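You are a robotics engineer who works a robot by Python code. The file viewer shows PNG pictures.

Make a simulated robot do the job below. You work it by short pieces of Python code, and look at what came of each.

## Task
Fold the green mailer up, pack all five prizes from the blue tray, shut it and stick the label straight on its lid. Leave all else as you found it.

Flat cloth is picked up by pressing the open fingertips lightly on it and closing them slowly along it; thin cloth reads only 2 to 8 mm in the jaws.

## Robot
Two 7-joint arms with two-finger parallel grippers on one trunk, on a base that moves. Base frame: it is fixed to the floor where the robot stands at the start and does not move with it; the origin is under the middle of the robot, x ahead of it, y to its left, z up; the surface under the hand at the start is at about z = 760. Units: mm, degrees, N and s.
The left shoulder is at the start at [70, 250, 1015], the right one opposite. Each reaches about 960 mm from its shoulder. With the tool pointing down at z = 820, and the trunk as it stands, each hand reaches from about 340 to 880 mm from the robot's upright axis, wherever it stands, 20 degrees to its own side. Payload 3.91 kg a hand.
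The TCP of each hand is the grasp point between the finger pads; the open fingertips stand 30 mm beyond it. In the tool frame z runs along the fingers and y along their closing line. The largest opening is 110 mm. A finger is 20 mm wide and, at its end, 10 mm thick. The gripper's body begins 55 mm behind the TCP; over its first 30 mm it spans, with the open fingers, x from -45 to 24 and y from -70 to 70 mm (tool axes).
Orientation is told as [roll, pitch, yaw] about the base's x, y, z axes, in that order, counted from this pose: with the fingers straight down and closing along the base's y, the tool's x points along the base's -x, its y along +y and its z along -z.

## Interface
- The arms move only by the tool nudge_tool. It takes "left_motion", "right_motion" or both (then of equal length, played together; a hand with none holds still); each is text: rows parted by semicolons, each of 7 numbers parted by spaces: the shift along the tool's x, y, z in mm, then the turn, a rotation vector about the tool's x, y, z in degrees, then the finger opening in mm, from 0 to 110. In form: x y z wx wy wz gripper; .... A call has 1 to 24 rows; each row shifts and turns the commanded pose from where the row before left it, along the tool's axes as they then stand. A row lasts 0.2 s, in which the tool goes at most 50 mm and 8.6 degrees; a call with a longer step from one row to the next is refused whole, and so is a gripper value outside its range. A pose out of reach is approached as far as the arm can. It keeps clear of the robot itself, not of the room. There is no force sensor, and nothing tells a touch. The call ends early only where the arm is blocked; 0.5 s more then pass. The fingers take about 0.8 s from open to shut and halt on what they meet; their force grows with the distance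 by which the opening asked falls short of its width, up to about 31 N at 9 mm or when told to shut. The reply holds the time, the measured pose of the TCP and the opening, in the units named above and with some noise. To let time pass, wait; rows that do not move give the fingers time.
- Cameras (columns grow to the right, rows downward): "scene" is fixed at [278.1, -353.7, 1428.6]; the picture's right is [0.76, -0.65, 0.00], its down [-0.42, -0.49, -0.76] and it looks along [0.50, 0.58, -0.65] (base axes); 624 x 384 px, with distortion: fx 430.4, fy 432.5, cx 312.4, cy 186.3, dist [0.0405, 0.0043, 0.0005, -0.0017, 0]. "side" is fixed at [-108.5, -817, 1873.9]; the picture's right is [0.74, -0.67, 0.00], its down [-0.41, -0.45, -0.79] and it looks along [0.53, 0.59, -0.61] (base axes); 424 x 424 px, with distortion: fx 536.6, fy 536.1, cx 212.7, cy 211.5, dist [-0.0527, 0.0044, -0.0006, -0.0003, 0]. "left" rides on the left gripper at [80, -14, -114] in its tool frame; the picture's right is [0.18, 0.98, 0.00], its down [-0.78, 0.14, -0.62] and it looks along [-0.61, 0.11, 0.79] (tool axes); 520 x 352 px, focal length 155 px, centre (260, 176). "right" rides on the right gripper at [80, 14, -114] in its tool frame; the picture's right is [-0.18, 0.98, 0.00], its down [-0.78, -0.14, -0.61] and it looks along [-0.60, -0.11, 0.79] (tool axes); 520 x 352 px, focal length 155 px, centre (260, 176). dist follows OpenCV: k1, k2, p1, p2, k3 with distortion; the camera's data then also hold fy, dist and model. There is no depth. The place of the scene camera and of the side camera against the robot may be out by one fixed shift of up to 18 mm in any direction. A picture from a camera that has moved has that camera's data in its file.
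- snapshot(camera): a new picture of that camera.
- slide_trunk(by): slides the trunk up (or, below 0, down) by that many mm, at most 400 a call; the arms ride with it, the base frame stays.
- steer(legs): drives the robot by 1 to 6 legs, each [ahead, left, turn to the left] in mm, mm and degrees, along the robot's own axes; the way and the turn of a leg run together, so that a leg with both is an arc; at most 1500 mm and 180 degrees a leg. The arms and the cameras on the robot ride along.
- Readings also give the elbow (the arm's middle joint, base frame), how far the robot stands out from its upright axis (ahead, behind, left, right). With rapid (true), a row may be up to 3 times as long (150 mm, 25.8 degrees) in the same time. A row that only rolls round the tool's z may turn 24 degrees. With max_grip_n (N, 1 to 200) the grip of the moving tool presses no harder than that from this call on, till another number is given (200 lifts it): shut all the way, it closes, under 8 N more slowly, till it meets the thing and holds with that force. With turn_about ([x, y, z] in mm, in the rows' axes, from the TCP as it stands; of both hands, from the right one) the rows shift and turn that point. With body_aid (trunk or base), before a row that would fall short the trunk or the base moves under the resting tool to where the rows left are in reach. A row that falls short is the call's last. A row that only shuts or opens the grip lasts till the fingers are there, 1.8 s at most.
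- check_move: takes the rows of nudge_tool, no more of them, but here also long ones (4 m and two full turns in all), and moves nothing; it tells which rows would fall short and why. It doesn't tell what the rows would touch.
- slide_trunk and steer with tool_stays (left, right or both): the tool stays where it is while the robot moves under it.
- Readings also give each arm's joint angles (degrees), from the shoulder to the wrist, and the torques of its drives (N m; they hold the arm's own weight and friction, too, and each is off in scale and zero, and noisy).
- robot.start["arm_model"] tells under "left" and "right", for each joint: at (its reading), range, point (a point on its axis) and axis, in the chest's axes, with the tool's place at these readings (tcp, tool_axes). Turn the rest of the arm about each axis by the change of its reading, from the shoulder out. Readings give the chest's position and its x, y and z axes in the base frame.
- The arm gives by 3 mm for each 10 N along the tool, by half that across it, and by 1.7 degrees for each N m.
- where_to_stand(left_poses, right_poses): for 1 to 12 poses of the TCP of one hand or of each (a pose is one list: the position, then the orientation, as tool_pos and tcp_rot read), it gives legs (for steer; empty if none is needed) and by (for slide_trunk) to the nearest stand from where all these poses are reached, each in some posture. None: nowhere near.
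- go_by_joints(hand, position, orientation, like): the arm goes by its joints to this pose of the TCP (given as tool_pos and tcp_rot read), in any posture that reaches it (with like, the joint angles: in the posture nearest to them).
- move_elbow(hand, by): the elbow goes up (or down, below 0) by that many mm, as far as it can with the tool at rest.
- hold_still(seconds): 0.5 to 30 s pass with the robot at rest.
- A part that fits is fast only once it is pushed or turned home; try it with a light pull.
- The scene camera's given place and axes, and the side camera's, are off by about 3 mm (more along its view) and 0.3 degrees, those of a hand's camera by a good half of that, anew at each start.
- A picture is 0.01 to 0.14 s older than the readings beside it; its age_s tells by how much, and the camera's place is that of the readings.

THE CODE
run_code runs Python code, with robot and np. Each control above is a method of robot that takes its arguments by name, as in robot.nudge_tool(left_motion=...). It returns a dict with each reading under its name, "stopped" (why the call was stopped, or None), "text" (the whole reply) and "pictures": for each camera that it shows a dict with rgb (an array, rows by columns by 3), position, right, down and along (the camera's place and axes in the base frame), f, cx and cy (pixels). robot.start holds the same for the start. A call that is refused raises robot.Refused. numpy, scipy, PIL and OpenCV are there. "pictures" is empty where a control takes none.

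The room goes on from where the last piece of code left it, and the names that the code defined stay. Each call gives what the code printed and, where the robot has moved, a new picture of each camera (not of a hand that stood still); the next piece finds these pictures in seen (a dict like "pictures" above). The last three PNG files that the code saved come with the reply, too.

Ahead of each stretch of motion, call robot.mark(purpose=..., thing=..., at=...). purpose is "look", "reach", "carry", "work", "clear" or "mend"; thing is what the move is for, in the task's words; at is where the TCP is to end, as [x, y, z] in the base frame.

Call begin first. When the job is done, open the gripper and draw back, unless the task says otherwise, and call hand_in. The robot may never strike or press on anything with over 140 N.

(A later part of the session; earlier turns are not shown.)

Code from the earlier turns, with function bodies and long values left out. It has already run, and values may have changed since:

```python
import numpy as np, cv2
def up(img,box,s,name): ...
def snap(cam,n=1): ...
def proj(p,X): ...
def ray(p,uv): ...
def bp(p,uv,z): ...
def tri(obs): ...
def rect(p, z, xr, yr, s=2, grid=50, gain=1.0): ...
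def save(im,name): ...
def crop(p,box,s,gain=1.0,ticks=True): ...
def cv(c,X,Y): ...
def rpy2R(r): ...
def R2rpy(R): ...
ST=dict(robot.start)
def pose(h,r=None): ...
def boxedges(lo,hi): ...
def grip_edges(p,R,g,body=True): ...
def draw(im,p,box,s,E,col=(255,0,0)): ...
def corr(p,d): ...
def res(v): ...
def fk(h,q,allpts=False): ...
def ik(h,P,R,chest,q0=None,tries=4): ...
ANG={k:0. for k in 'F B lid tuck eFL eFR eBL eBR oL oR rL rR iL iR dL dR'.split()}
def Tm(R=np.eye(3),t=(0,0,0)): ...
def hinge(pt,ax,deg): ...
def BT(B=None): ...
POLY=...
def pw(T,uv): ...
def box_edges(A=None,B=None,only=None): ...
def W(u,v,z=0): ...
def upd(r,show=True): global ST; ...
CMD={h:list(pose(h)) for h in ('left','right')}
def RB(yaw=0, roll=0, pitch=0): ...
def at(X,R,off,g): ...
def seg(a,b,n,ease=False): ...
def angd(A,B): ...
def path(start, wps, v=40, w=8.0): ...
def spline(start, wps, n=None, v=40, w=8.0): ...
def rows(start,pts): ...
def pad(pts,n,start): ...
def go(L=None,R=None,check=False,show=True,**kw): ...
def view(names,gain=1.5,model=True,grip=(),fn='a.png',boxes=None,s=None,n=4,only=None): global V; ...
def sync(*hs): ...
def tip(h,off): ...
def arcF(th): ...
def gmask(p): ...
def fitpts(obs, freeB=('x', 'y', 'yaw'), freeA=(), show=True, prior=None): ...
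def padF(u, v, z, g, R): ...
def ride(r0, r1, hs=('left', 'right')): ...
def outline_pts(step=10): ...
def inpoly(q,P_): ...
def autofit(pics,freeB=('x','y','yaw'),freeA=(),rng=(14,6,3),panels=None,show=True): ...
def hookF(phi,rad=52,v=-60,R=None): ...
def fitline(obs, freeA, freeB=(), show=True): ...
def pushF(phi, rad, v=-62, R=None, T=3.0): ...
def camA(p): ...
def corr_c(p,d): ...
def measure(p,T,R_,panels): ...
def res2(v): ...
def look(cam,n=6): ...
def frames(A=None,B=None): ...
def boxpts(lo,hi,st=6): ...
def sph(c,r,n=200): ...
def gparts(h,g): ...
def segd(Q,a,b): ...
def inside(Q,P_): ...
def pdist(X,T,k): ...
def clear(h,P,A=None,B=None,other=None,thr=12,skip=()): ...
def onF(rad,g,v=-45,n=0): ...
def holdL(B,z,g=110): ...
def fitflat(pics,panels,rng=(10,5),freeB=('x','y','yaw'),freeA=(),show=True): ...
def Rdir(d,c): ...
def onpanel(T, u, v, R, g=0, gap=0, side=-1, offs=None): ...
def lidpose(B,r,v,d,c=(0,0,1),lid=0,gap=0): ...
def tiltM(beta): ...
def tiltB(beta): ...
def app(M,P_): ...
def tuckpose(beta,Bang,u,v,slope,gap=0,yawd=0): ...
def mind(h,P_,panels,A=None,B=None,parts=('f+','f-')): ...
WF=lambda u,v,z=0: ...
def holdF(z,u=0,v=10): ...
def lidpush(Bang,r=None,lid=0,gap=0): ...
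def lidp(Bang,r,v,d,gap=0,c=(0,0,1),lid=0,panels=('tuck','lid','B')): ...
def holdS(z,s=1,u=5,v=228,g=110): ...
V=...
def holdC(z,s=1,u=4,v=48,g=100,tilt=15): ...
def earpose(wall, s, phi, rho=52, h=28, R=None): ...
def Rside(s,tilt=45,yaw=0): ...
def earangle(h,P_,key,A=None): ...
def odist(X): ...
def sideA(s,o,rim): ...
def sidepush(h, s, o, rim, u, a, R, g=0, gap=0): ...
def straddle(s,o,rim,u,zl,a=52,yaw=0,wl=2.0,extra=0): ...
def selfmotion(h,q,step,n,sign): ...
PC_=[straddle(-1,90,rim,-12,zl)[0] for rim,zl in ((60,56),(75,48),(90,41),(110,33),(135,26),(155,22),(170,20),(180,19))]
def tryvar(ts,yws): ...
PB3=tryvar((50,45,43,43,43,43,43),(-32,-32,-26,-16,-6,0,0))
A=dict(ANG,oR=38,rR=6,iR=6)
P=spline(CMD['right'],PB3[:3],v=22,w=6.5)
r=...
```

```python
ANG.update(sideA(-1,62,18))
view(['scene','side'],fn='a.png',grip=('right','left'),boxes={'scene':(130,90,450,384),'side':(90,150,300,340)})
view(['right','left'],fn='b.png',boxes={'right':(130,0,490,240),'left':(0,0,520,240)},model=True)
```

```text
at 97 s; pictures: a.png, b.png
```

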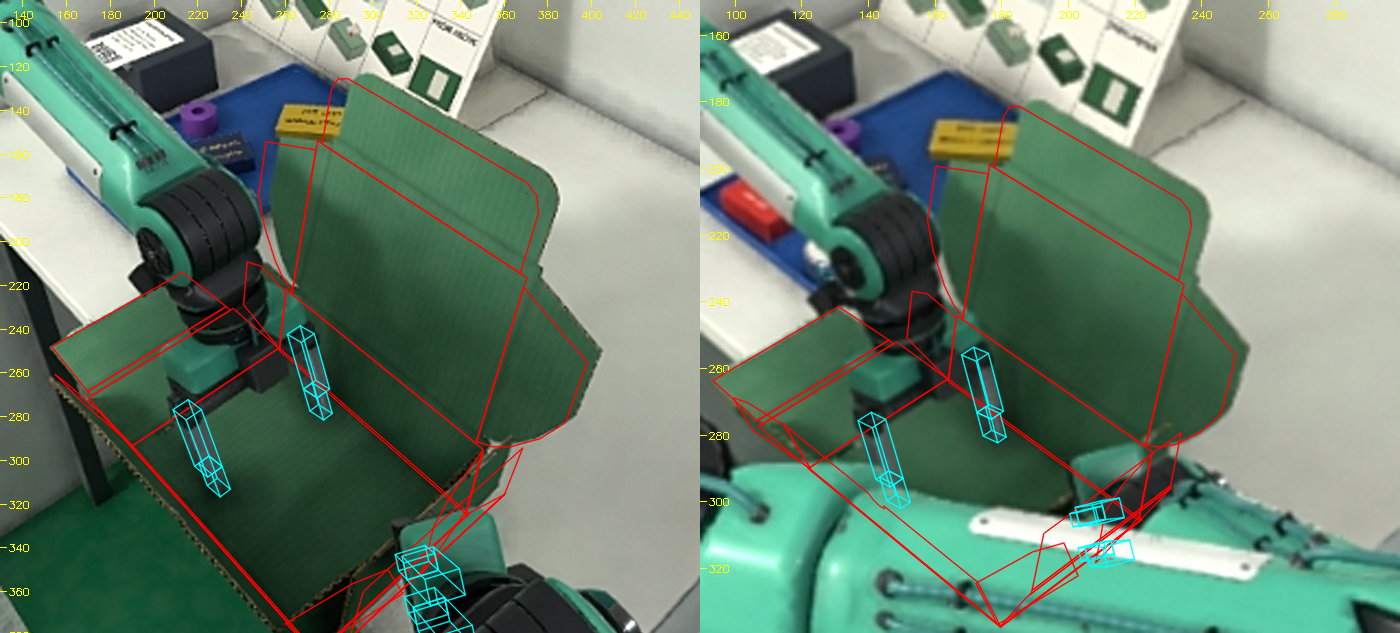

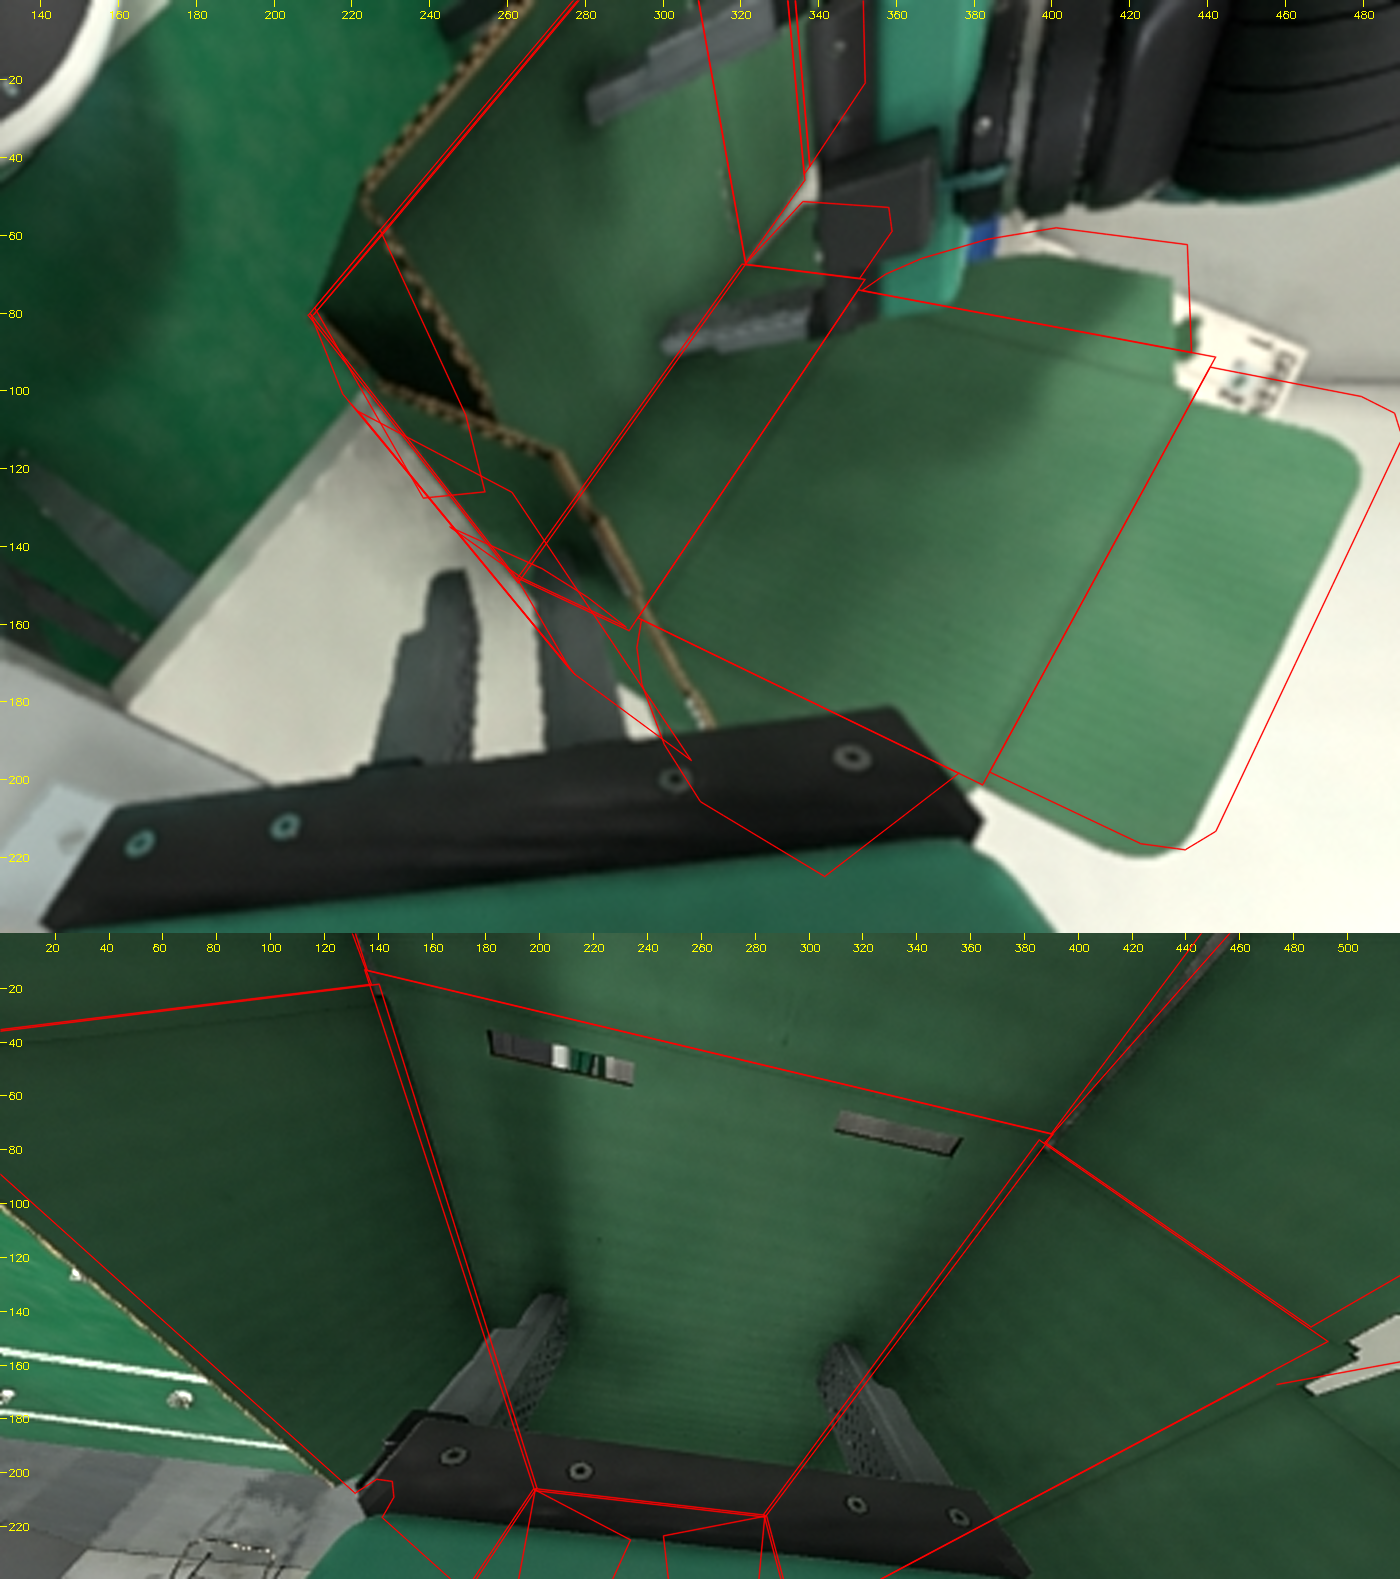

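```python
print(POLY)
b=(190,20,350,200)
p=V['right']
im=crop(p,b,7,2.2); save(im,'a.png')
```

```text
{'floor': [(-80, -123), (80, -123), (80, 123), (-80, 123)], 'F': [(-80, -121), (-80, 121), (-151, 121), (-151, 10), (-144, 7), (-141, 0), (-144, -7), (-151, -10), (-151, -121)], 'B': [(80, -121), (152, -121), (152, 121), (80, 121)], 'lid': [(152, -113), (306.5, -113), (306.5, 113), (152, 113)], 'tuck': [(306.5, -107), (355, -107), (366, -102), (371, -91), (371, 91), (366, 102), (355, 107), (306.5, 107)], 'eFL': [(-82, 121), (-82, 195), (-134, 195), (-146, 170), (-149, 121)], 'eBL': [(82, 121), (82, 195), (134, 195), (146, 170), (149, 121)], 'oL': [(-79.5, 123), (79.5, 123), (79.5, 195.5), (-79.5, 195.5)], 'rL': [(-76, 195.5), (76, 195.5), (76, 202.5), (-76, 202.5)], 'iL': [(-76, 202.5), (76, 202.5), (73, 274), (-73, 274)], 'dL': [(154, 113), (160, 127), (172, 142), (196, 162), (222, 176), (276, 176), (298, 113)], 'eFR': [(-82, -121), (-82, -195), (-134, -195), (-146, -170), (-149, -121)], 'eBR': [(82, -121), (82, -195), (134, -195), (146, -170), (149, -121)], 'oR': [(-79.5, -123), (79.5, -123), (79.5, -195.5), (-79.5, -195.5)], 'rR': [(-76, -195.5), (76, -195.5), (76, -202.5), (-76, -202.5)], 'iR': [(-76, -202.5), (76, -202.5), (73, -274), (-73, -274)], 'dR': [(154, -113), (160, -127), (172, -142), (196, -162), (222, -176), (276, -176), (298, -113)]}
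at 97 s; pictures: a.png
```

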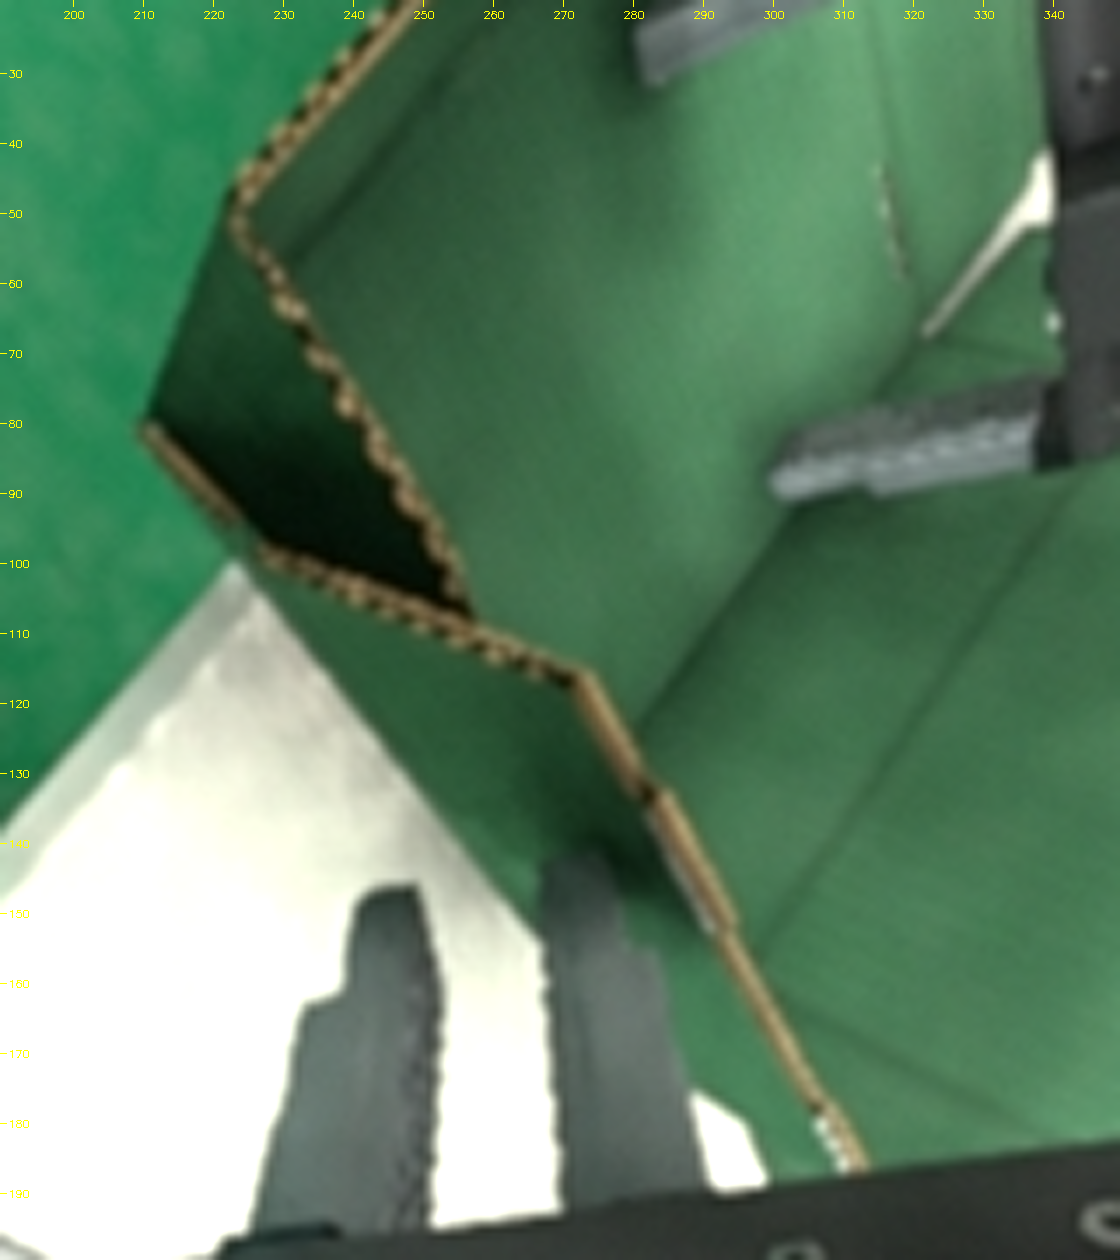

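```python
p=V['right']
obs=[(p,'oR',(-79.5,-195.5,-1.5),(224.5,95.5)),(p,'iR',(-76,-202.5,-1.5),(227.5,98.5)),(p,'iR',(-73,-274,-1.5),(273,116)),(p,'F',(-151,-121,-1.5),(223,47.5)),(p,'eFR',(-146,-170,-1.5),(247,91))]
fitpts(obs[:4],freeB=(),freeA=('oR','rR','iR','F'))
fitflat([V['scene'],V['side']],['lid','tuck','dR'],freeB=(),freeA=('B','lid'))
print(ANG)
T=frames()
for k,q in (('eFR',(-146,-170)),('eFR',(-149,-121)),('eFR',(-134,-195)),('eFR',(-82,-195)),('eBR',(146,-170)),('eBR',(82,-195))):
    X=pw(T[k],q); print(k,q,(np.linalg.inv(BT())@np.r_[X,1])[:3].round(1),proj(p,X).round(1))
view(['right'],fn='b.png',boxes={'right':(190,20,400,200)},model=True)
```

```text
{} {'oR': np.float64(70.4), 'rR': np.float64(2.7), 'iR': np.float64(8.7), 'F': np.float64(66.4)} res [-0.6 -0.6  0.8  0.8 -0.  -0.  -4.   1.7]
[50, 52] {} {'B': 73.9, 'lid': -5.2} med 0.33
{'F': np.float64(66.38563319514128), 'B': 73.90507833900445, 'lid': -5.2289384414211835, 'tuck': 0.0, 'eFL': -5, 'eFR': 73, 'eBL': -9.500219261662586, 'eBR': 75, 'oL': 0.0, 'oR': np.float64(70.44701256571867), 'rL': 0.0, 'rR': np.float64(2.697023303231957), 'iL': 0.0, 'iR': np.float64(8.7349538931183), 'dL': 0.0, 'dR': 0.0}
eFR (-146, -170) [ -63.1 -133.9   77.9] [245.9  98.8]
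eFR (-149, -121) [-107.2 -119.6   61.9] [219.8  49.8]
eFR (-134, -195) [ -36.4 -141.2   76.5] [253.4 121. ]
eFR (-82, -195) [ -15.6 -141.2   28.9] [240.3 126.8]
eBR (146, -170) [  52.4 -132.2   75.1] [282.5 155. ]
eBR (82, -195) [  11.5 -138.7   20.3] [247.2 135.9]
at 97 s; pictures: b.png
```

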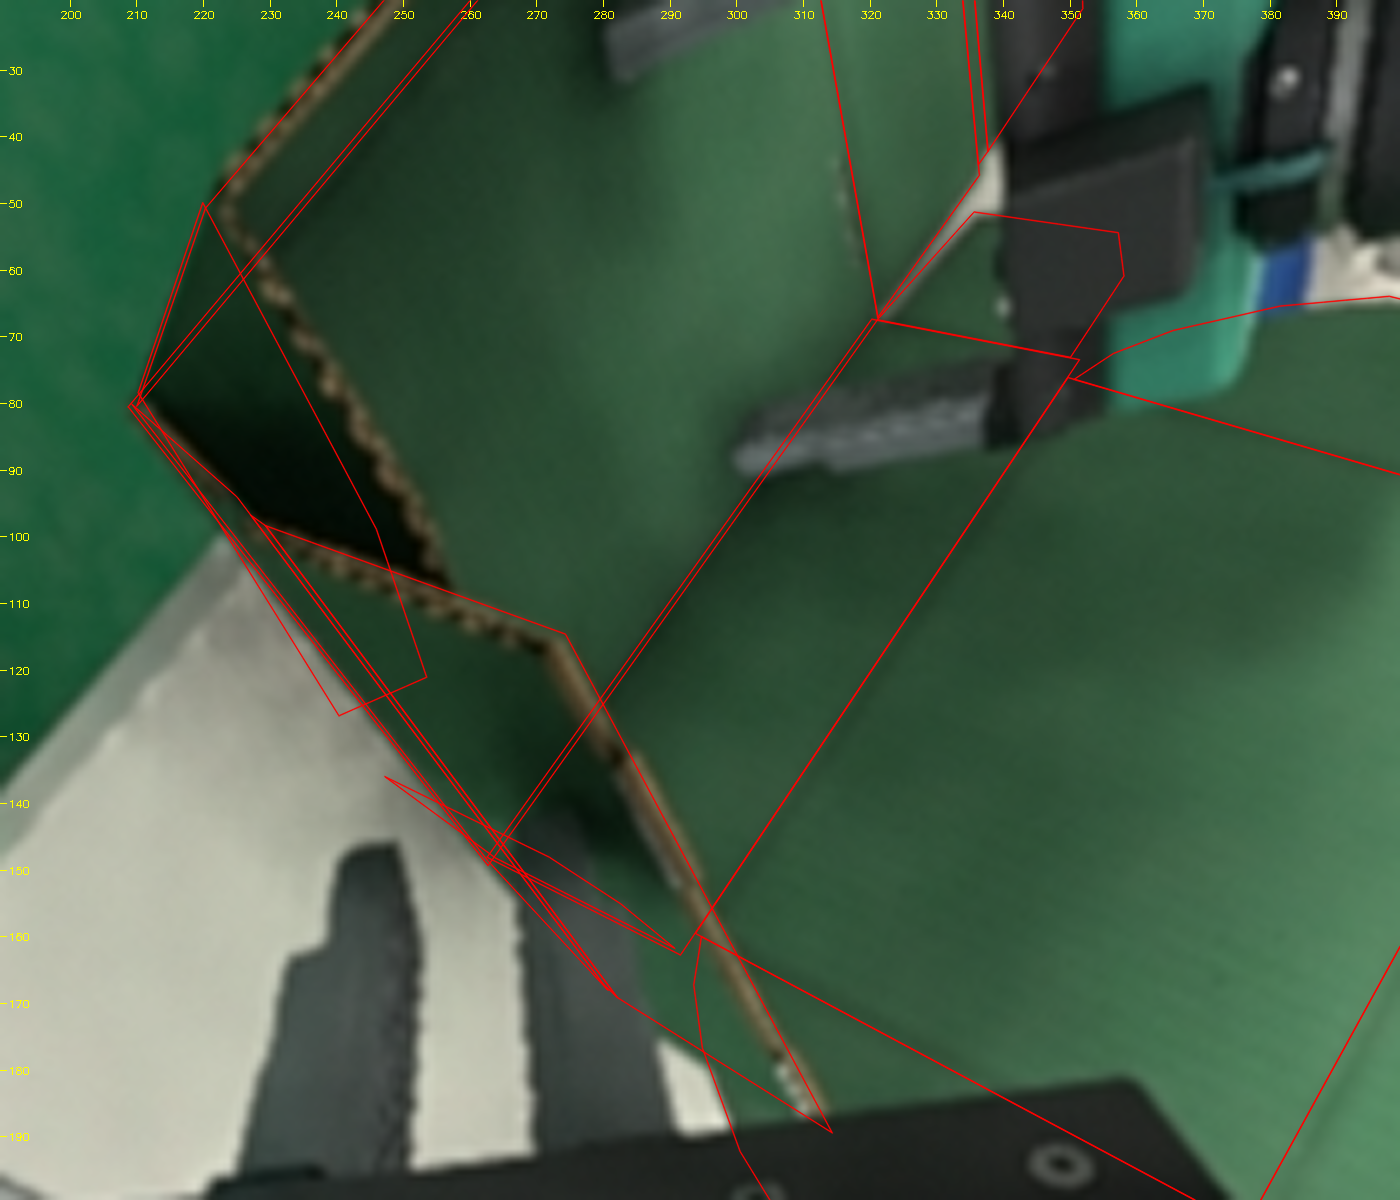

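```python
P=spline(CMD['right'],PB3[3:],v=22,w=6.5)
r=go(R=P+spline(PB3[-1],PC_,v=15,w=7),check=True)
if 'every row' in r['text']:
    robot.mark(purpose='work',thing='green mailer: right side wall up and over',at=PB3[-1][0].round().tolist())
    r=go(R=P); print(ST['right_elbow'])
    ANG.update(sideA(-1,92,44)); ANG.update(eFR=90,eBR=90)
    view(['scene','side'],fn='a.png',grip=('right','left'),boxes={'scene':(130,90,450,384),'side':(90,150,300,340)})
    view(['right'],fn='b.png',boxes={'right':(130,0,430,220)},model=True)
```

```text
13 rows: every row is in reach
t 98.1 stopped None
 l [514.8, 92.0, 793.2] [0.1, -15.1, -87.1] g99.5 q[71, 34, -104, 112, 66, -60, -3] err [ 0.2 -1.6  7.8] [-0.1 -0.1 -0.1]
 r [507.5, -78.7, 872.0] [43.3, 0.0, 3.3] g67.9 q[93, 50, -126, 119, 111, -23, 40] err [2.5 2.8 0.1] [0.3 0.  0.2]
[402.7, -506.7, 1200.3]
at 98 s; pictures: scene, right, side, a.png, b.png
```

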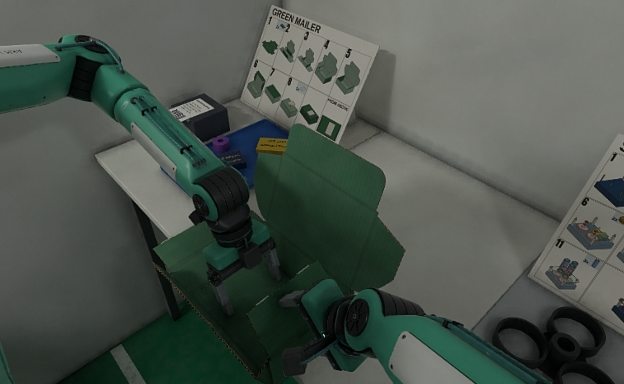

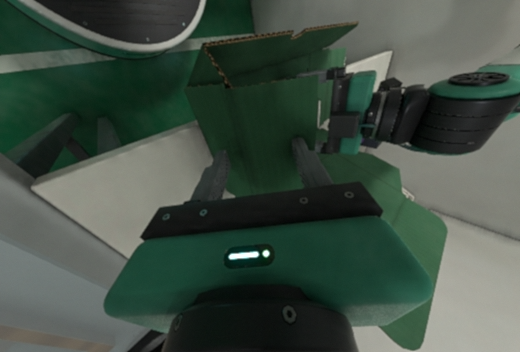

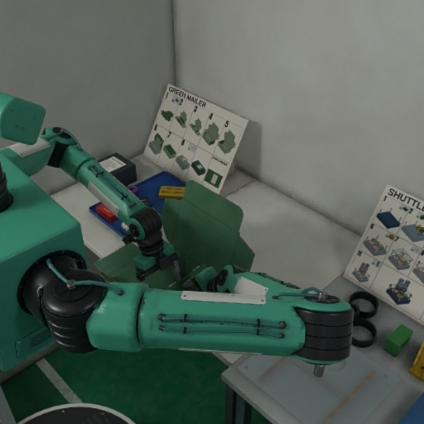

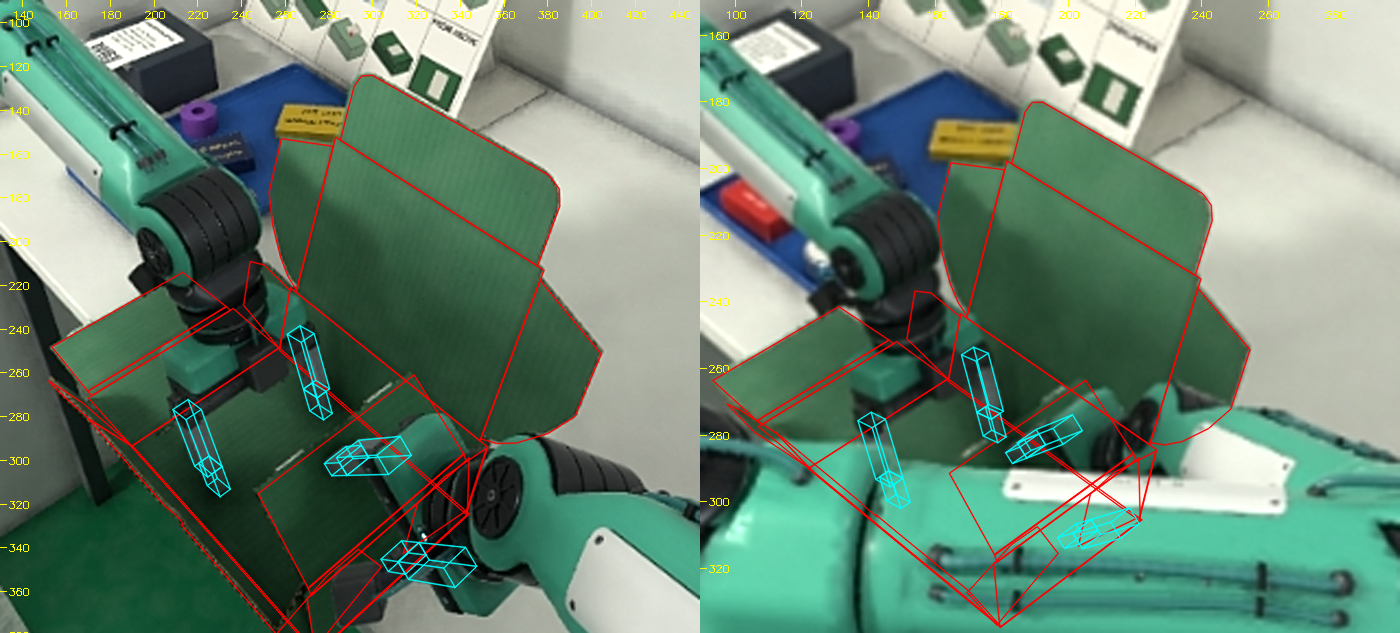

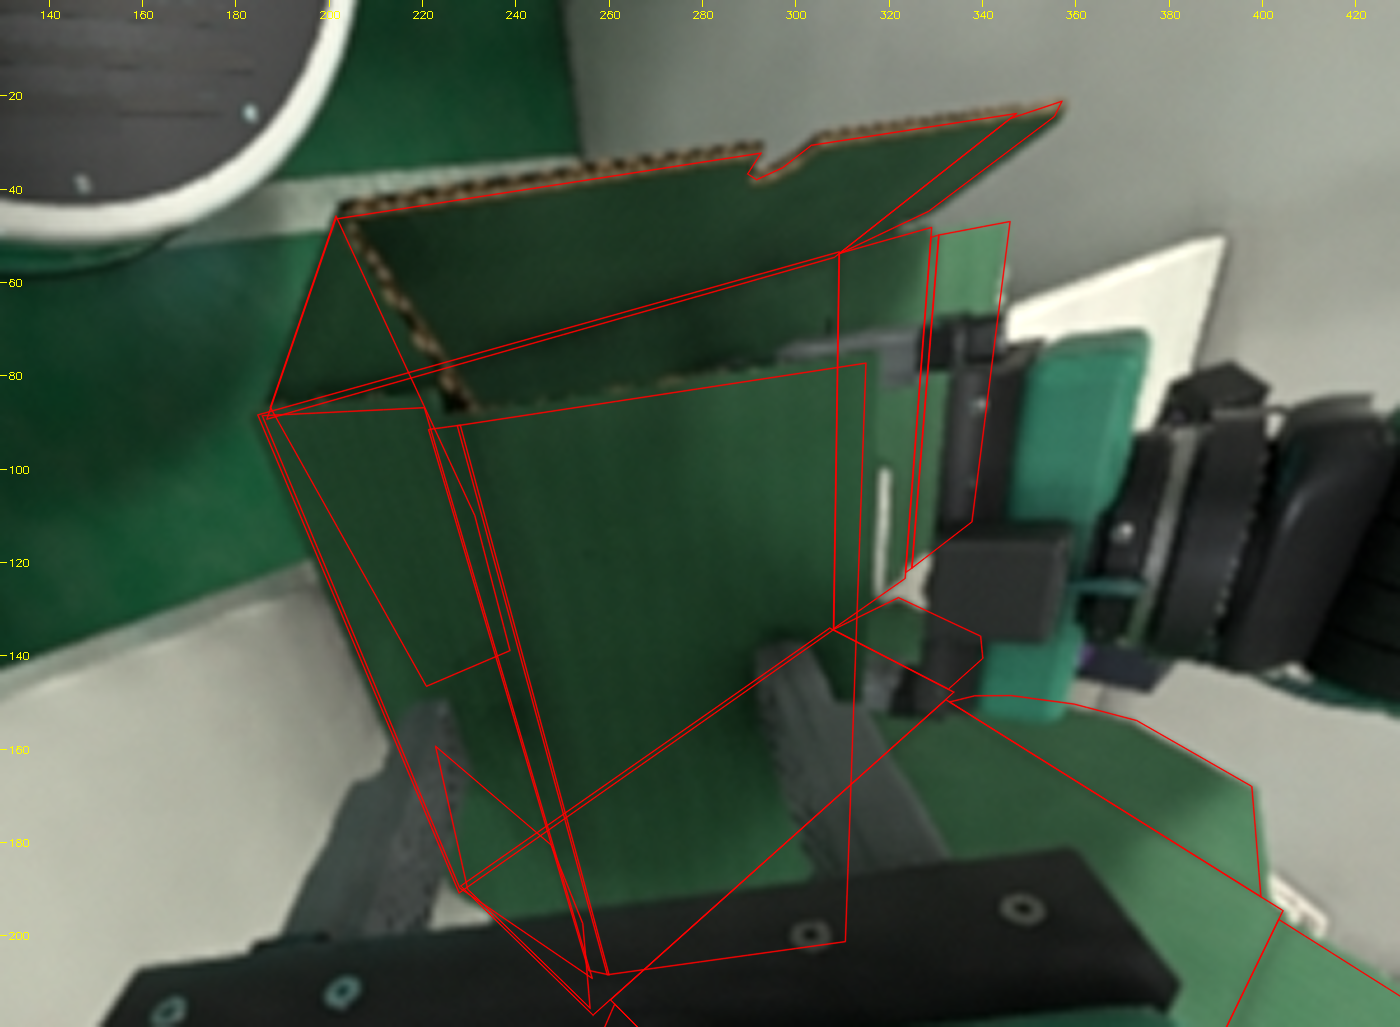

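```python
p=V['right']
im=crop(p,(170,25,290,125),10,2.8); save(im,'a.png')
p=V['scene']
im=crop(p,(230,250,400,384),8,2.5); save(im,'b.png')
```

```text
at 98 s; pictures: a.png, b.png
```

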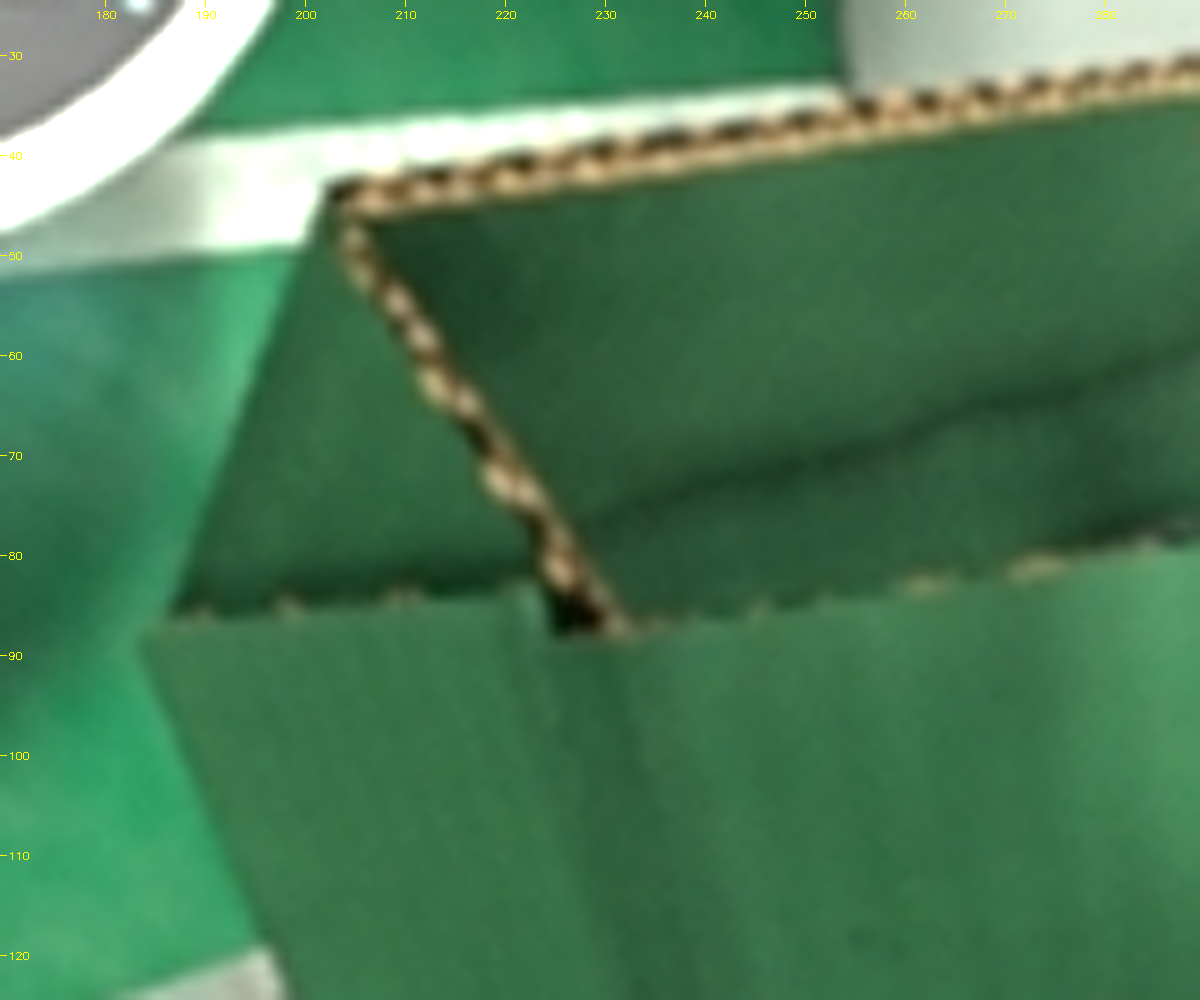

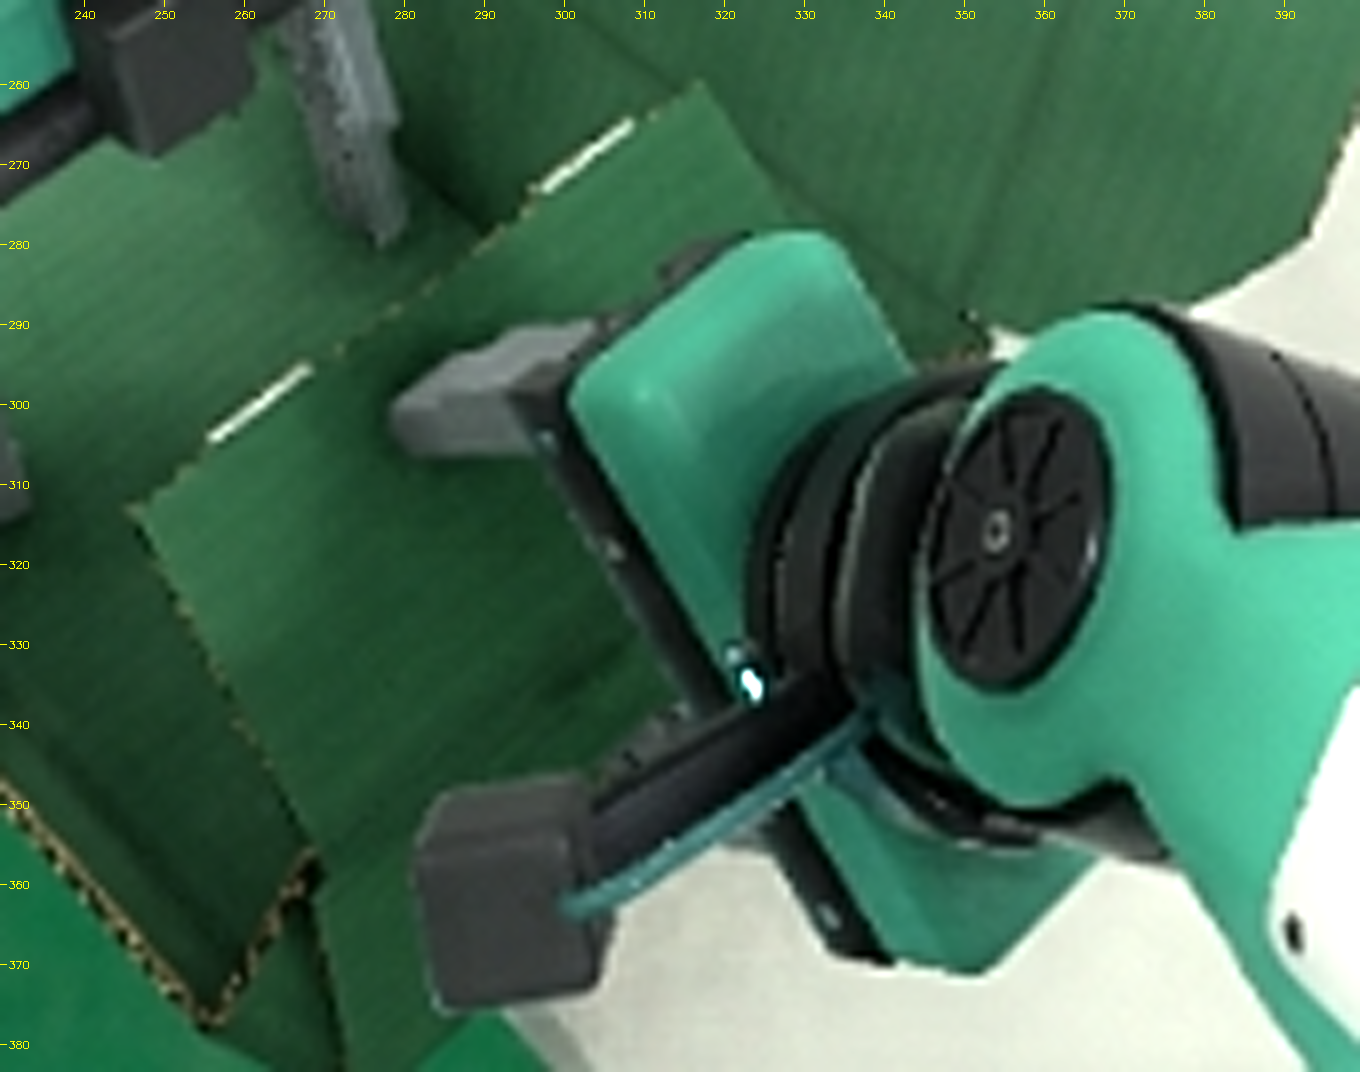

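```python
pr,ps=V['right'],V['scene']
obs=[(pr,'eFR',(-149,-121,-1.5),(-146,-170,-1.5),(228.5,85.5)),(pr,'eFR',(-149,-121,-1.5),(-146,-170,-1.5),(216,66)),(ps,'eFR',(-149,-121,-1.5),(-146,-170,-1.5),(268,357)),(ps,'eFR',(-149,-121,-1.5),(-146,-170,-1.5),(260,370)),
(pr,'F',(-151,-121,-1.5),(-151,121,-1.5),(230,40.5)),(pr,'F',(-151,-121,-1.5),(-151,121,-1.5),(280,33.2)),(ps,'F',(-151,-121,-1.5),(-151,121,-1.5),(240,358.5))]
fitline(obs,('F','eFR'))
obs=[(pr,'oR',(-79.5,-195.5,-1.5),(221.5,83)),(pr,'iR',(-76,-202.5,-1.5),(230.5,87.5)),(ps,'iR',(-73,-274,-1.5),(245.5,313.5)),(ps,'iR',(73,-274,-1.5),(316.5,259.5)),(pr,'floor',(-80,-123,-1.5),(184,88.5))]
fitpts(obs,freeB=(),freeA=('oR','rR','iR'))
T=frames()
def loc(X): return (np.linalg.inv(BT())@np.r_[X,1])[:3].round(1)
for k,q in (('eFR',(-146,-170)),('eFR',(-149,-121)),('eFR',(-134,-195)),('eFR',(-82,-195)),('eBR',(146,-170)),('eBR',(82,-195)),('oR',(0,-195.5)),('iR',(0,-202.5)),('iR',(0,-274))):
    X=pw(T[k],q); print(k,q,loc(X))
```

```text
{} {'F': 67.4, 'eFR': 108.9} [ 0.3 -1.1  0.6 -0.8 -0.6 -0.4  1.6]
{} {'oR': np.float64(94.6), 'rR': np.float64(70.0), 'iR': np.float64(-30.4)} res [ 0.5  3.2  0.4  1.2 -0.1  0.3  0.1  0.4  0.1 -0.2]
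eFR (-146, -170) [ -63.  -103.7   77. ]
eFR (-149, -121) [-106.9 -119.6   62. ]
eFR (-134, -195) [-36.5 -95.6  75. ]
eFR (-82, -195) [-16.6 -95.6  27. ]
eBR (146, -170) [  51.2 -119.5   75.5]
eBR (82, -195) [   9.5 -119.5   20.9]
oR (0, -195.5) [   0.  -115.7   70.6]
iR (0, -202.5) [   0.  -109.3   71.6]
iR (0, -274) [  0.  -59.5 122.8]
at 98 s; pictures: none, as the robot has not moved
```

```python
print(CMD['right'][0],pose('right')[0])
PCs=[]
for o,rim,zl in ((92,60,None),(90,75,None),(89,92,None)):
    pass
for p in PC_: print(loc(p[0]), loc(p[0]+p[1]@np.array([0,-p[2]/2,30])), loc(p[0]+p[1]@np.array([0,p[2]/2,30])))
p=pose('right'); print('now',loc(p[0]+p[1]@np.array([0,-p[2]/2,30])), loc(p[0]+p[1]@np.array([0,p[2]/2,30])))
```

```text
[504.95347257 -81.45403181 871.94841606] [507.5 -78.7 872. ]
[ -12.  -121.   101.7] [ -12. -125.   56.] [-12.  -75.2 104.4]
[ -12.  -115.3   93.4] [ -12. -125.   48.] [-12.  -68.9  91.5]
[ -12.  -111.3   84.7] [ -12. -125.   41.] [-12.  -66.1  77.4]
[ -12.  -108.7   73.2] [ -12. -125.   33.] [-12.  -67.9  58.6]
[ -12.  -109.4   61. ] [ -12. -125.   26.] [-12.  -78.7  38. ]
[ -12.  -112.6   53.8] [ -12. -125.   22.] [-12.  -92.8  26. ]
[ -12.  -116.3   50.3] [ -12. -125.   20.] [ -12.  -105.5   20.7]
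[ -12.  -119.7   49. ] [ -12. -125.   19.] [ -12.  -114.5   19. ]
now [ -12.3 -129.7   64.1] [-12.5 -80.3 110.7]
at 98 s; pictures: none, as the robot has not moved
```

```python
def sh(P,d): return [P[0]+np.array(d,float),P[1],P[2]]
Q=[sh(p,(-1.5,-3,0)) for p in PC_[:3]]
P=spline(CMD['right'],Q,v=10,w=6)
robot.mark(purpose='work',thing='green mailer: roll right inner wall over',at=Q[-1][0].round().tolist())
r=go(R=P)
ANG.update(sideA(-1,90,90)); ANG.update(eFR=95,eBR=90)
view(['scene'],fn='a.png',grip=('right',),boxes={'scene':(200,230,400,384)},gain=2)
view(['right'],fn='b.png',boxes={'right':(150,0,400,220)},model=True,gain=2)
```

```text
t 99.6 stopped None
 l [514.7, 92.0, 793.2] [0.1, -15.1, -87.1] g99.5 q[71, 34, -104, 113, 66, -60, -3] err [ 0.1 -1.6  7.8] [-0.1 -0.1 -0.1]
 r [505.6, -65.5, 854.2] [33.5, -0.2, 2.9] g70.8 q[96, 43, -129, 120, 91, -26, 64] err [0.1 1.9 6.7] [ 1.8 -0.1 -0.2]
at 100 s; pictures: scene, right, side, a.png, b.png
```

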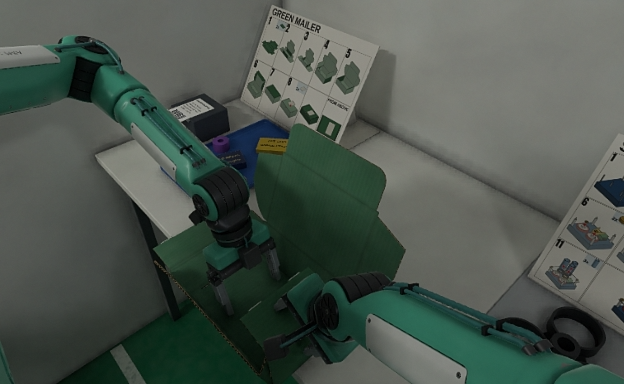

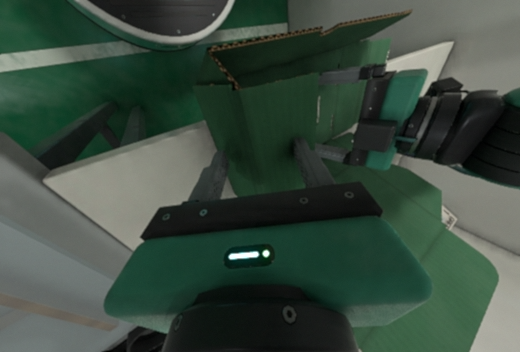

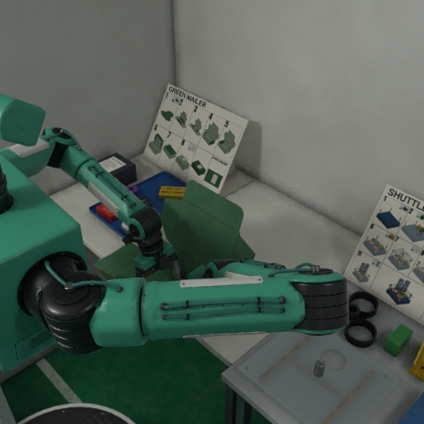

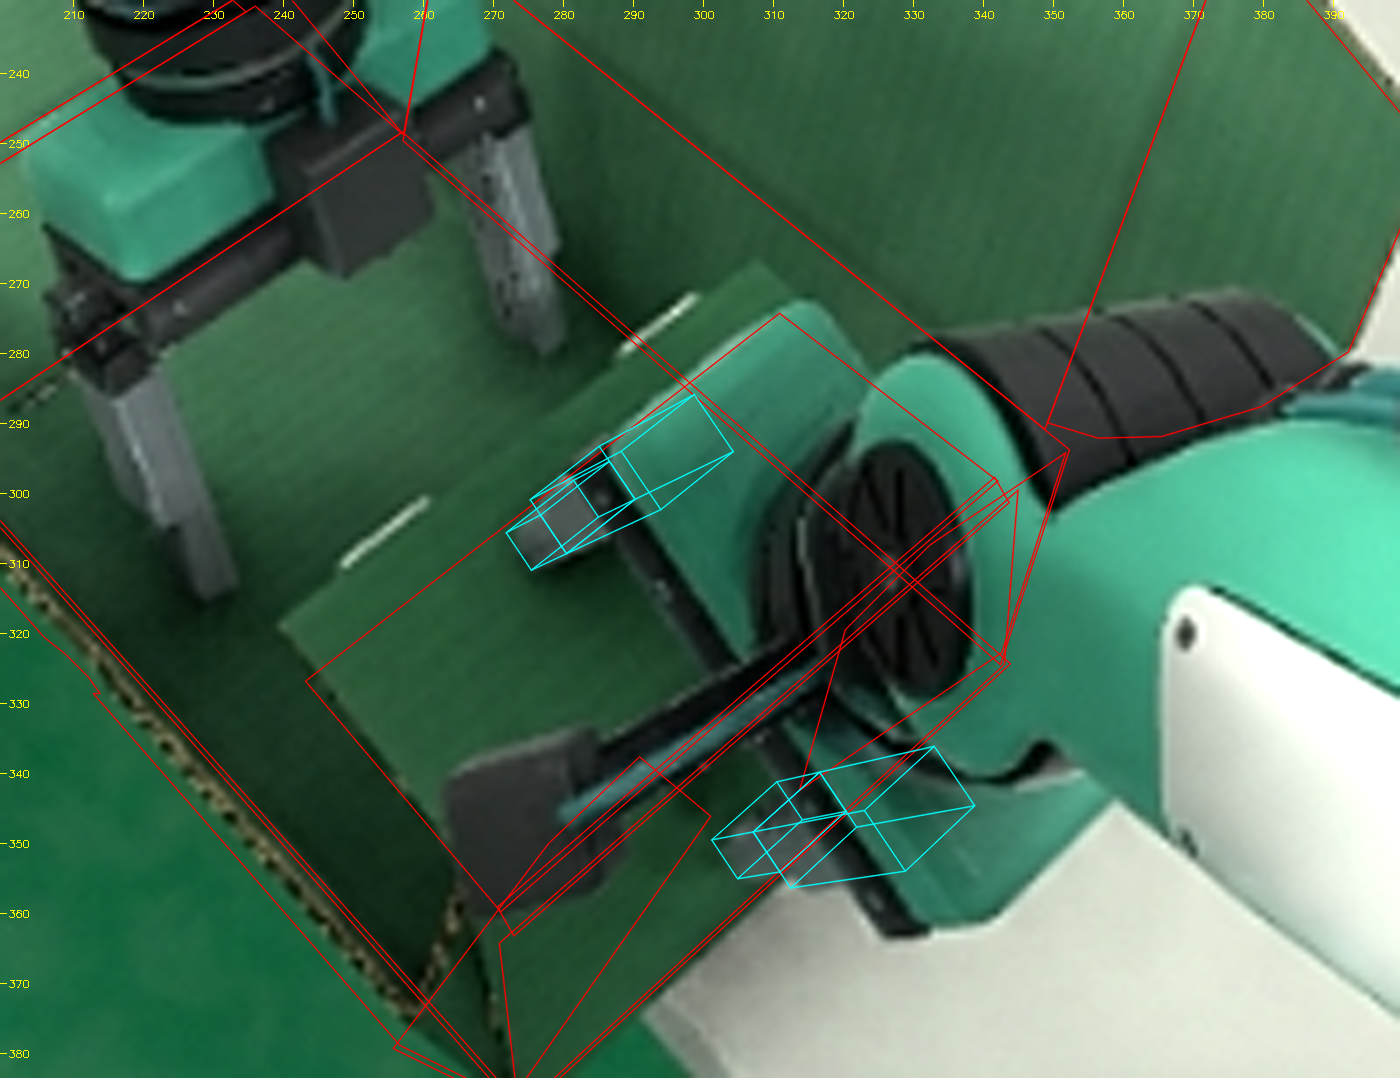

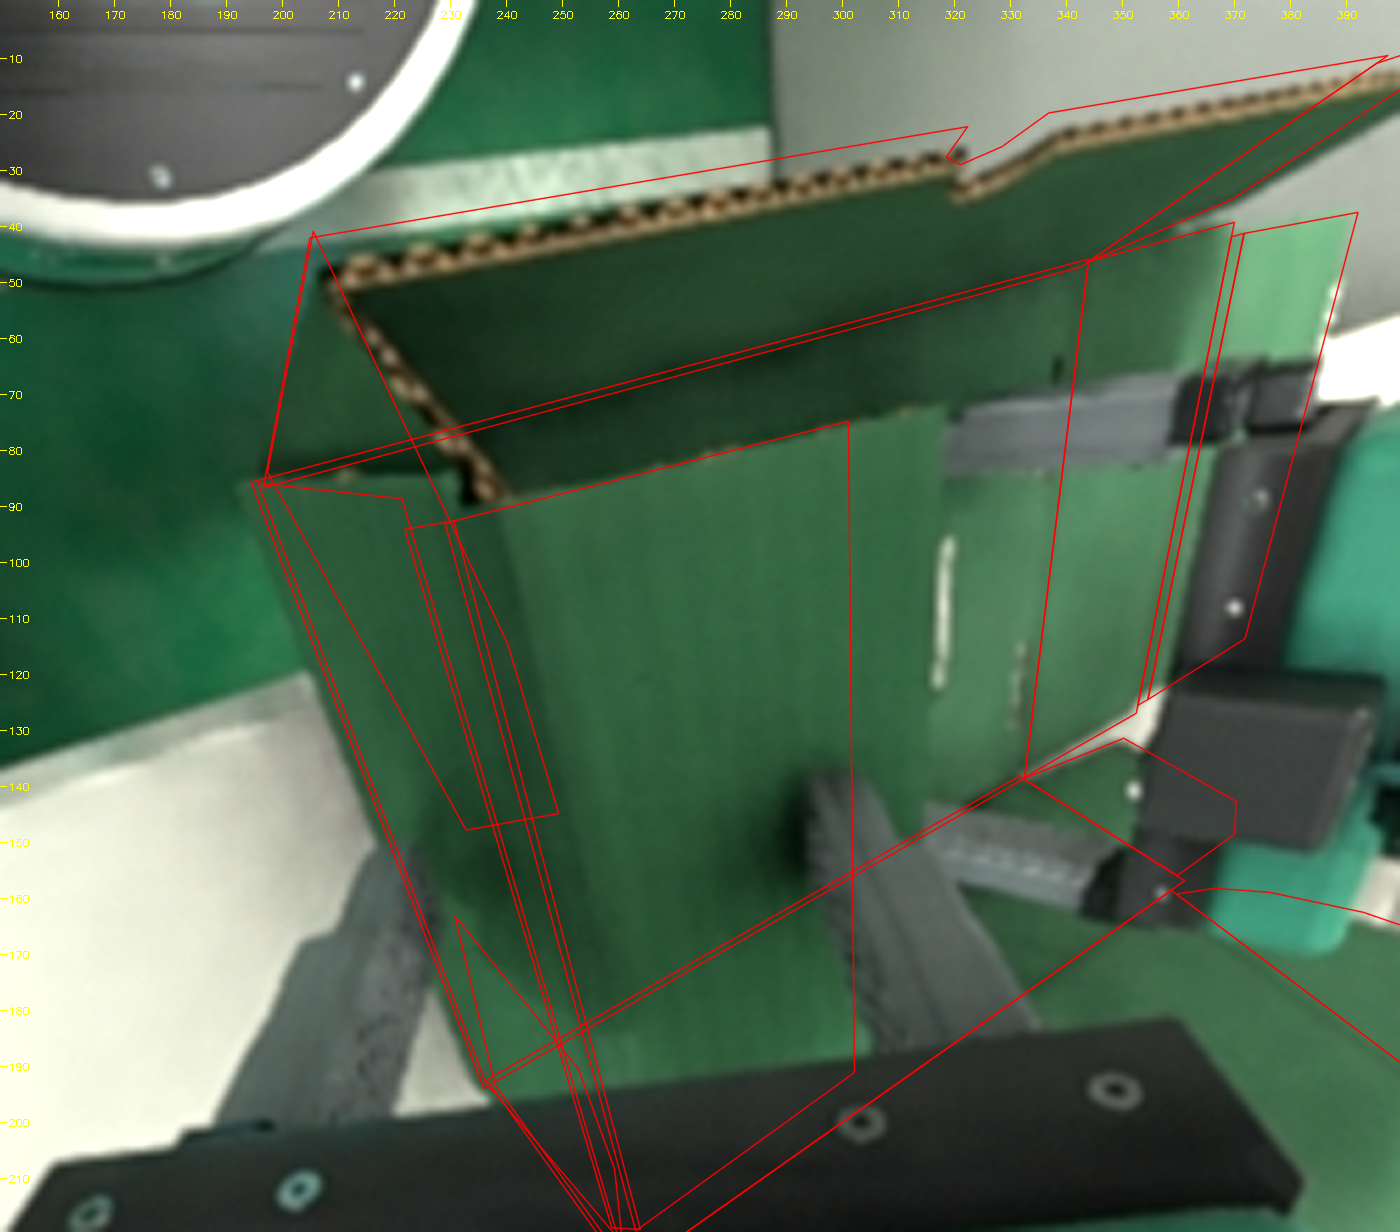

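```python
pr,ps=V['right'],V['scene']
save(crop(pr,(180,25,300,125),10,2.8),'a.png')
save(crop(pr,(225,120,335,200),10,2.8),'b.png')
print(ST['right_joint torques'], ST['left_joint torques'])
fitflat([V['scene']],['lid','tuck','dR'],freeB=(),freeA=('B','lid'))
```

```text
[12.93, -1.13, 1.52, 0.32, -0.4, -1.76, -0.03] [11.55, 1.21, -0.12, 0.15, 0.3, -0.72, 0.18]
[40] {} {'B': 73.0, 'lid': -4.7} med 0.29
at 100 s; pictures: a.png, b.png
```

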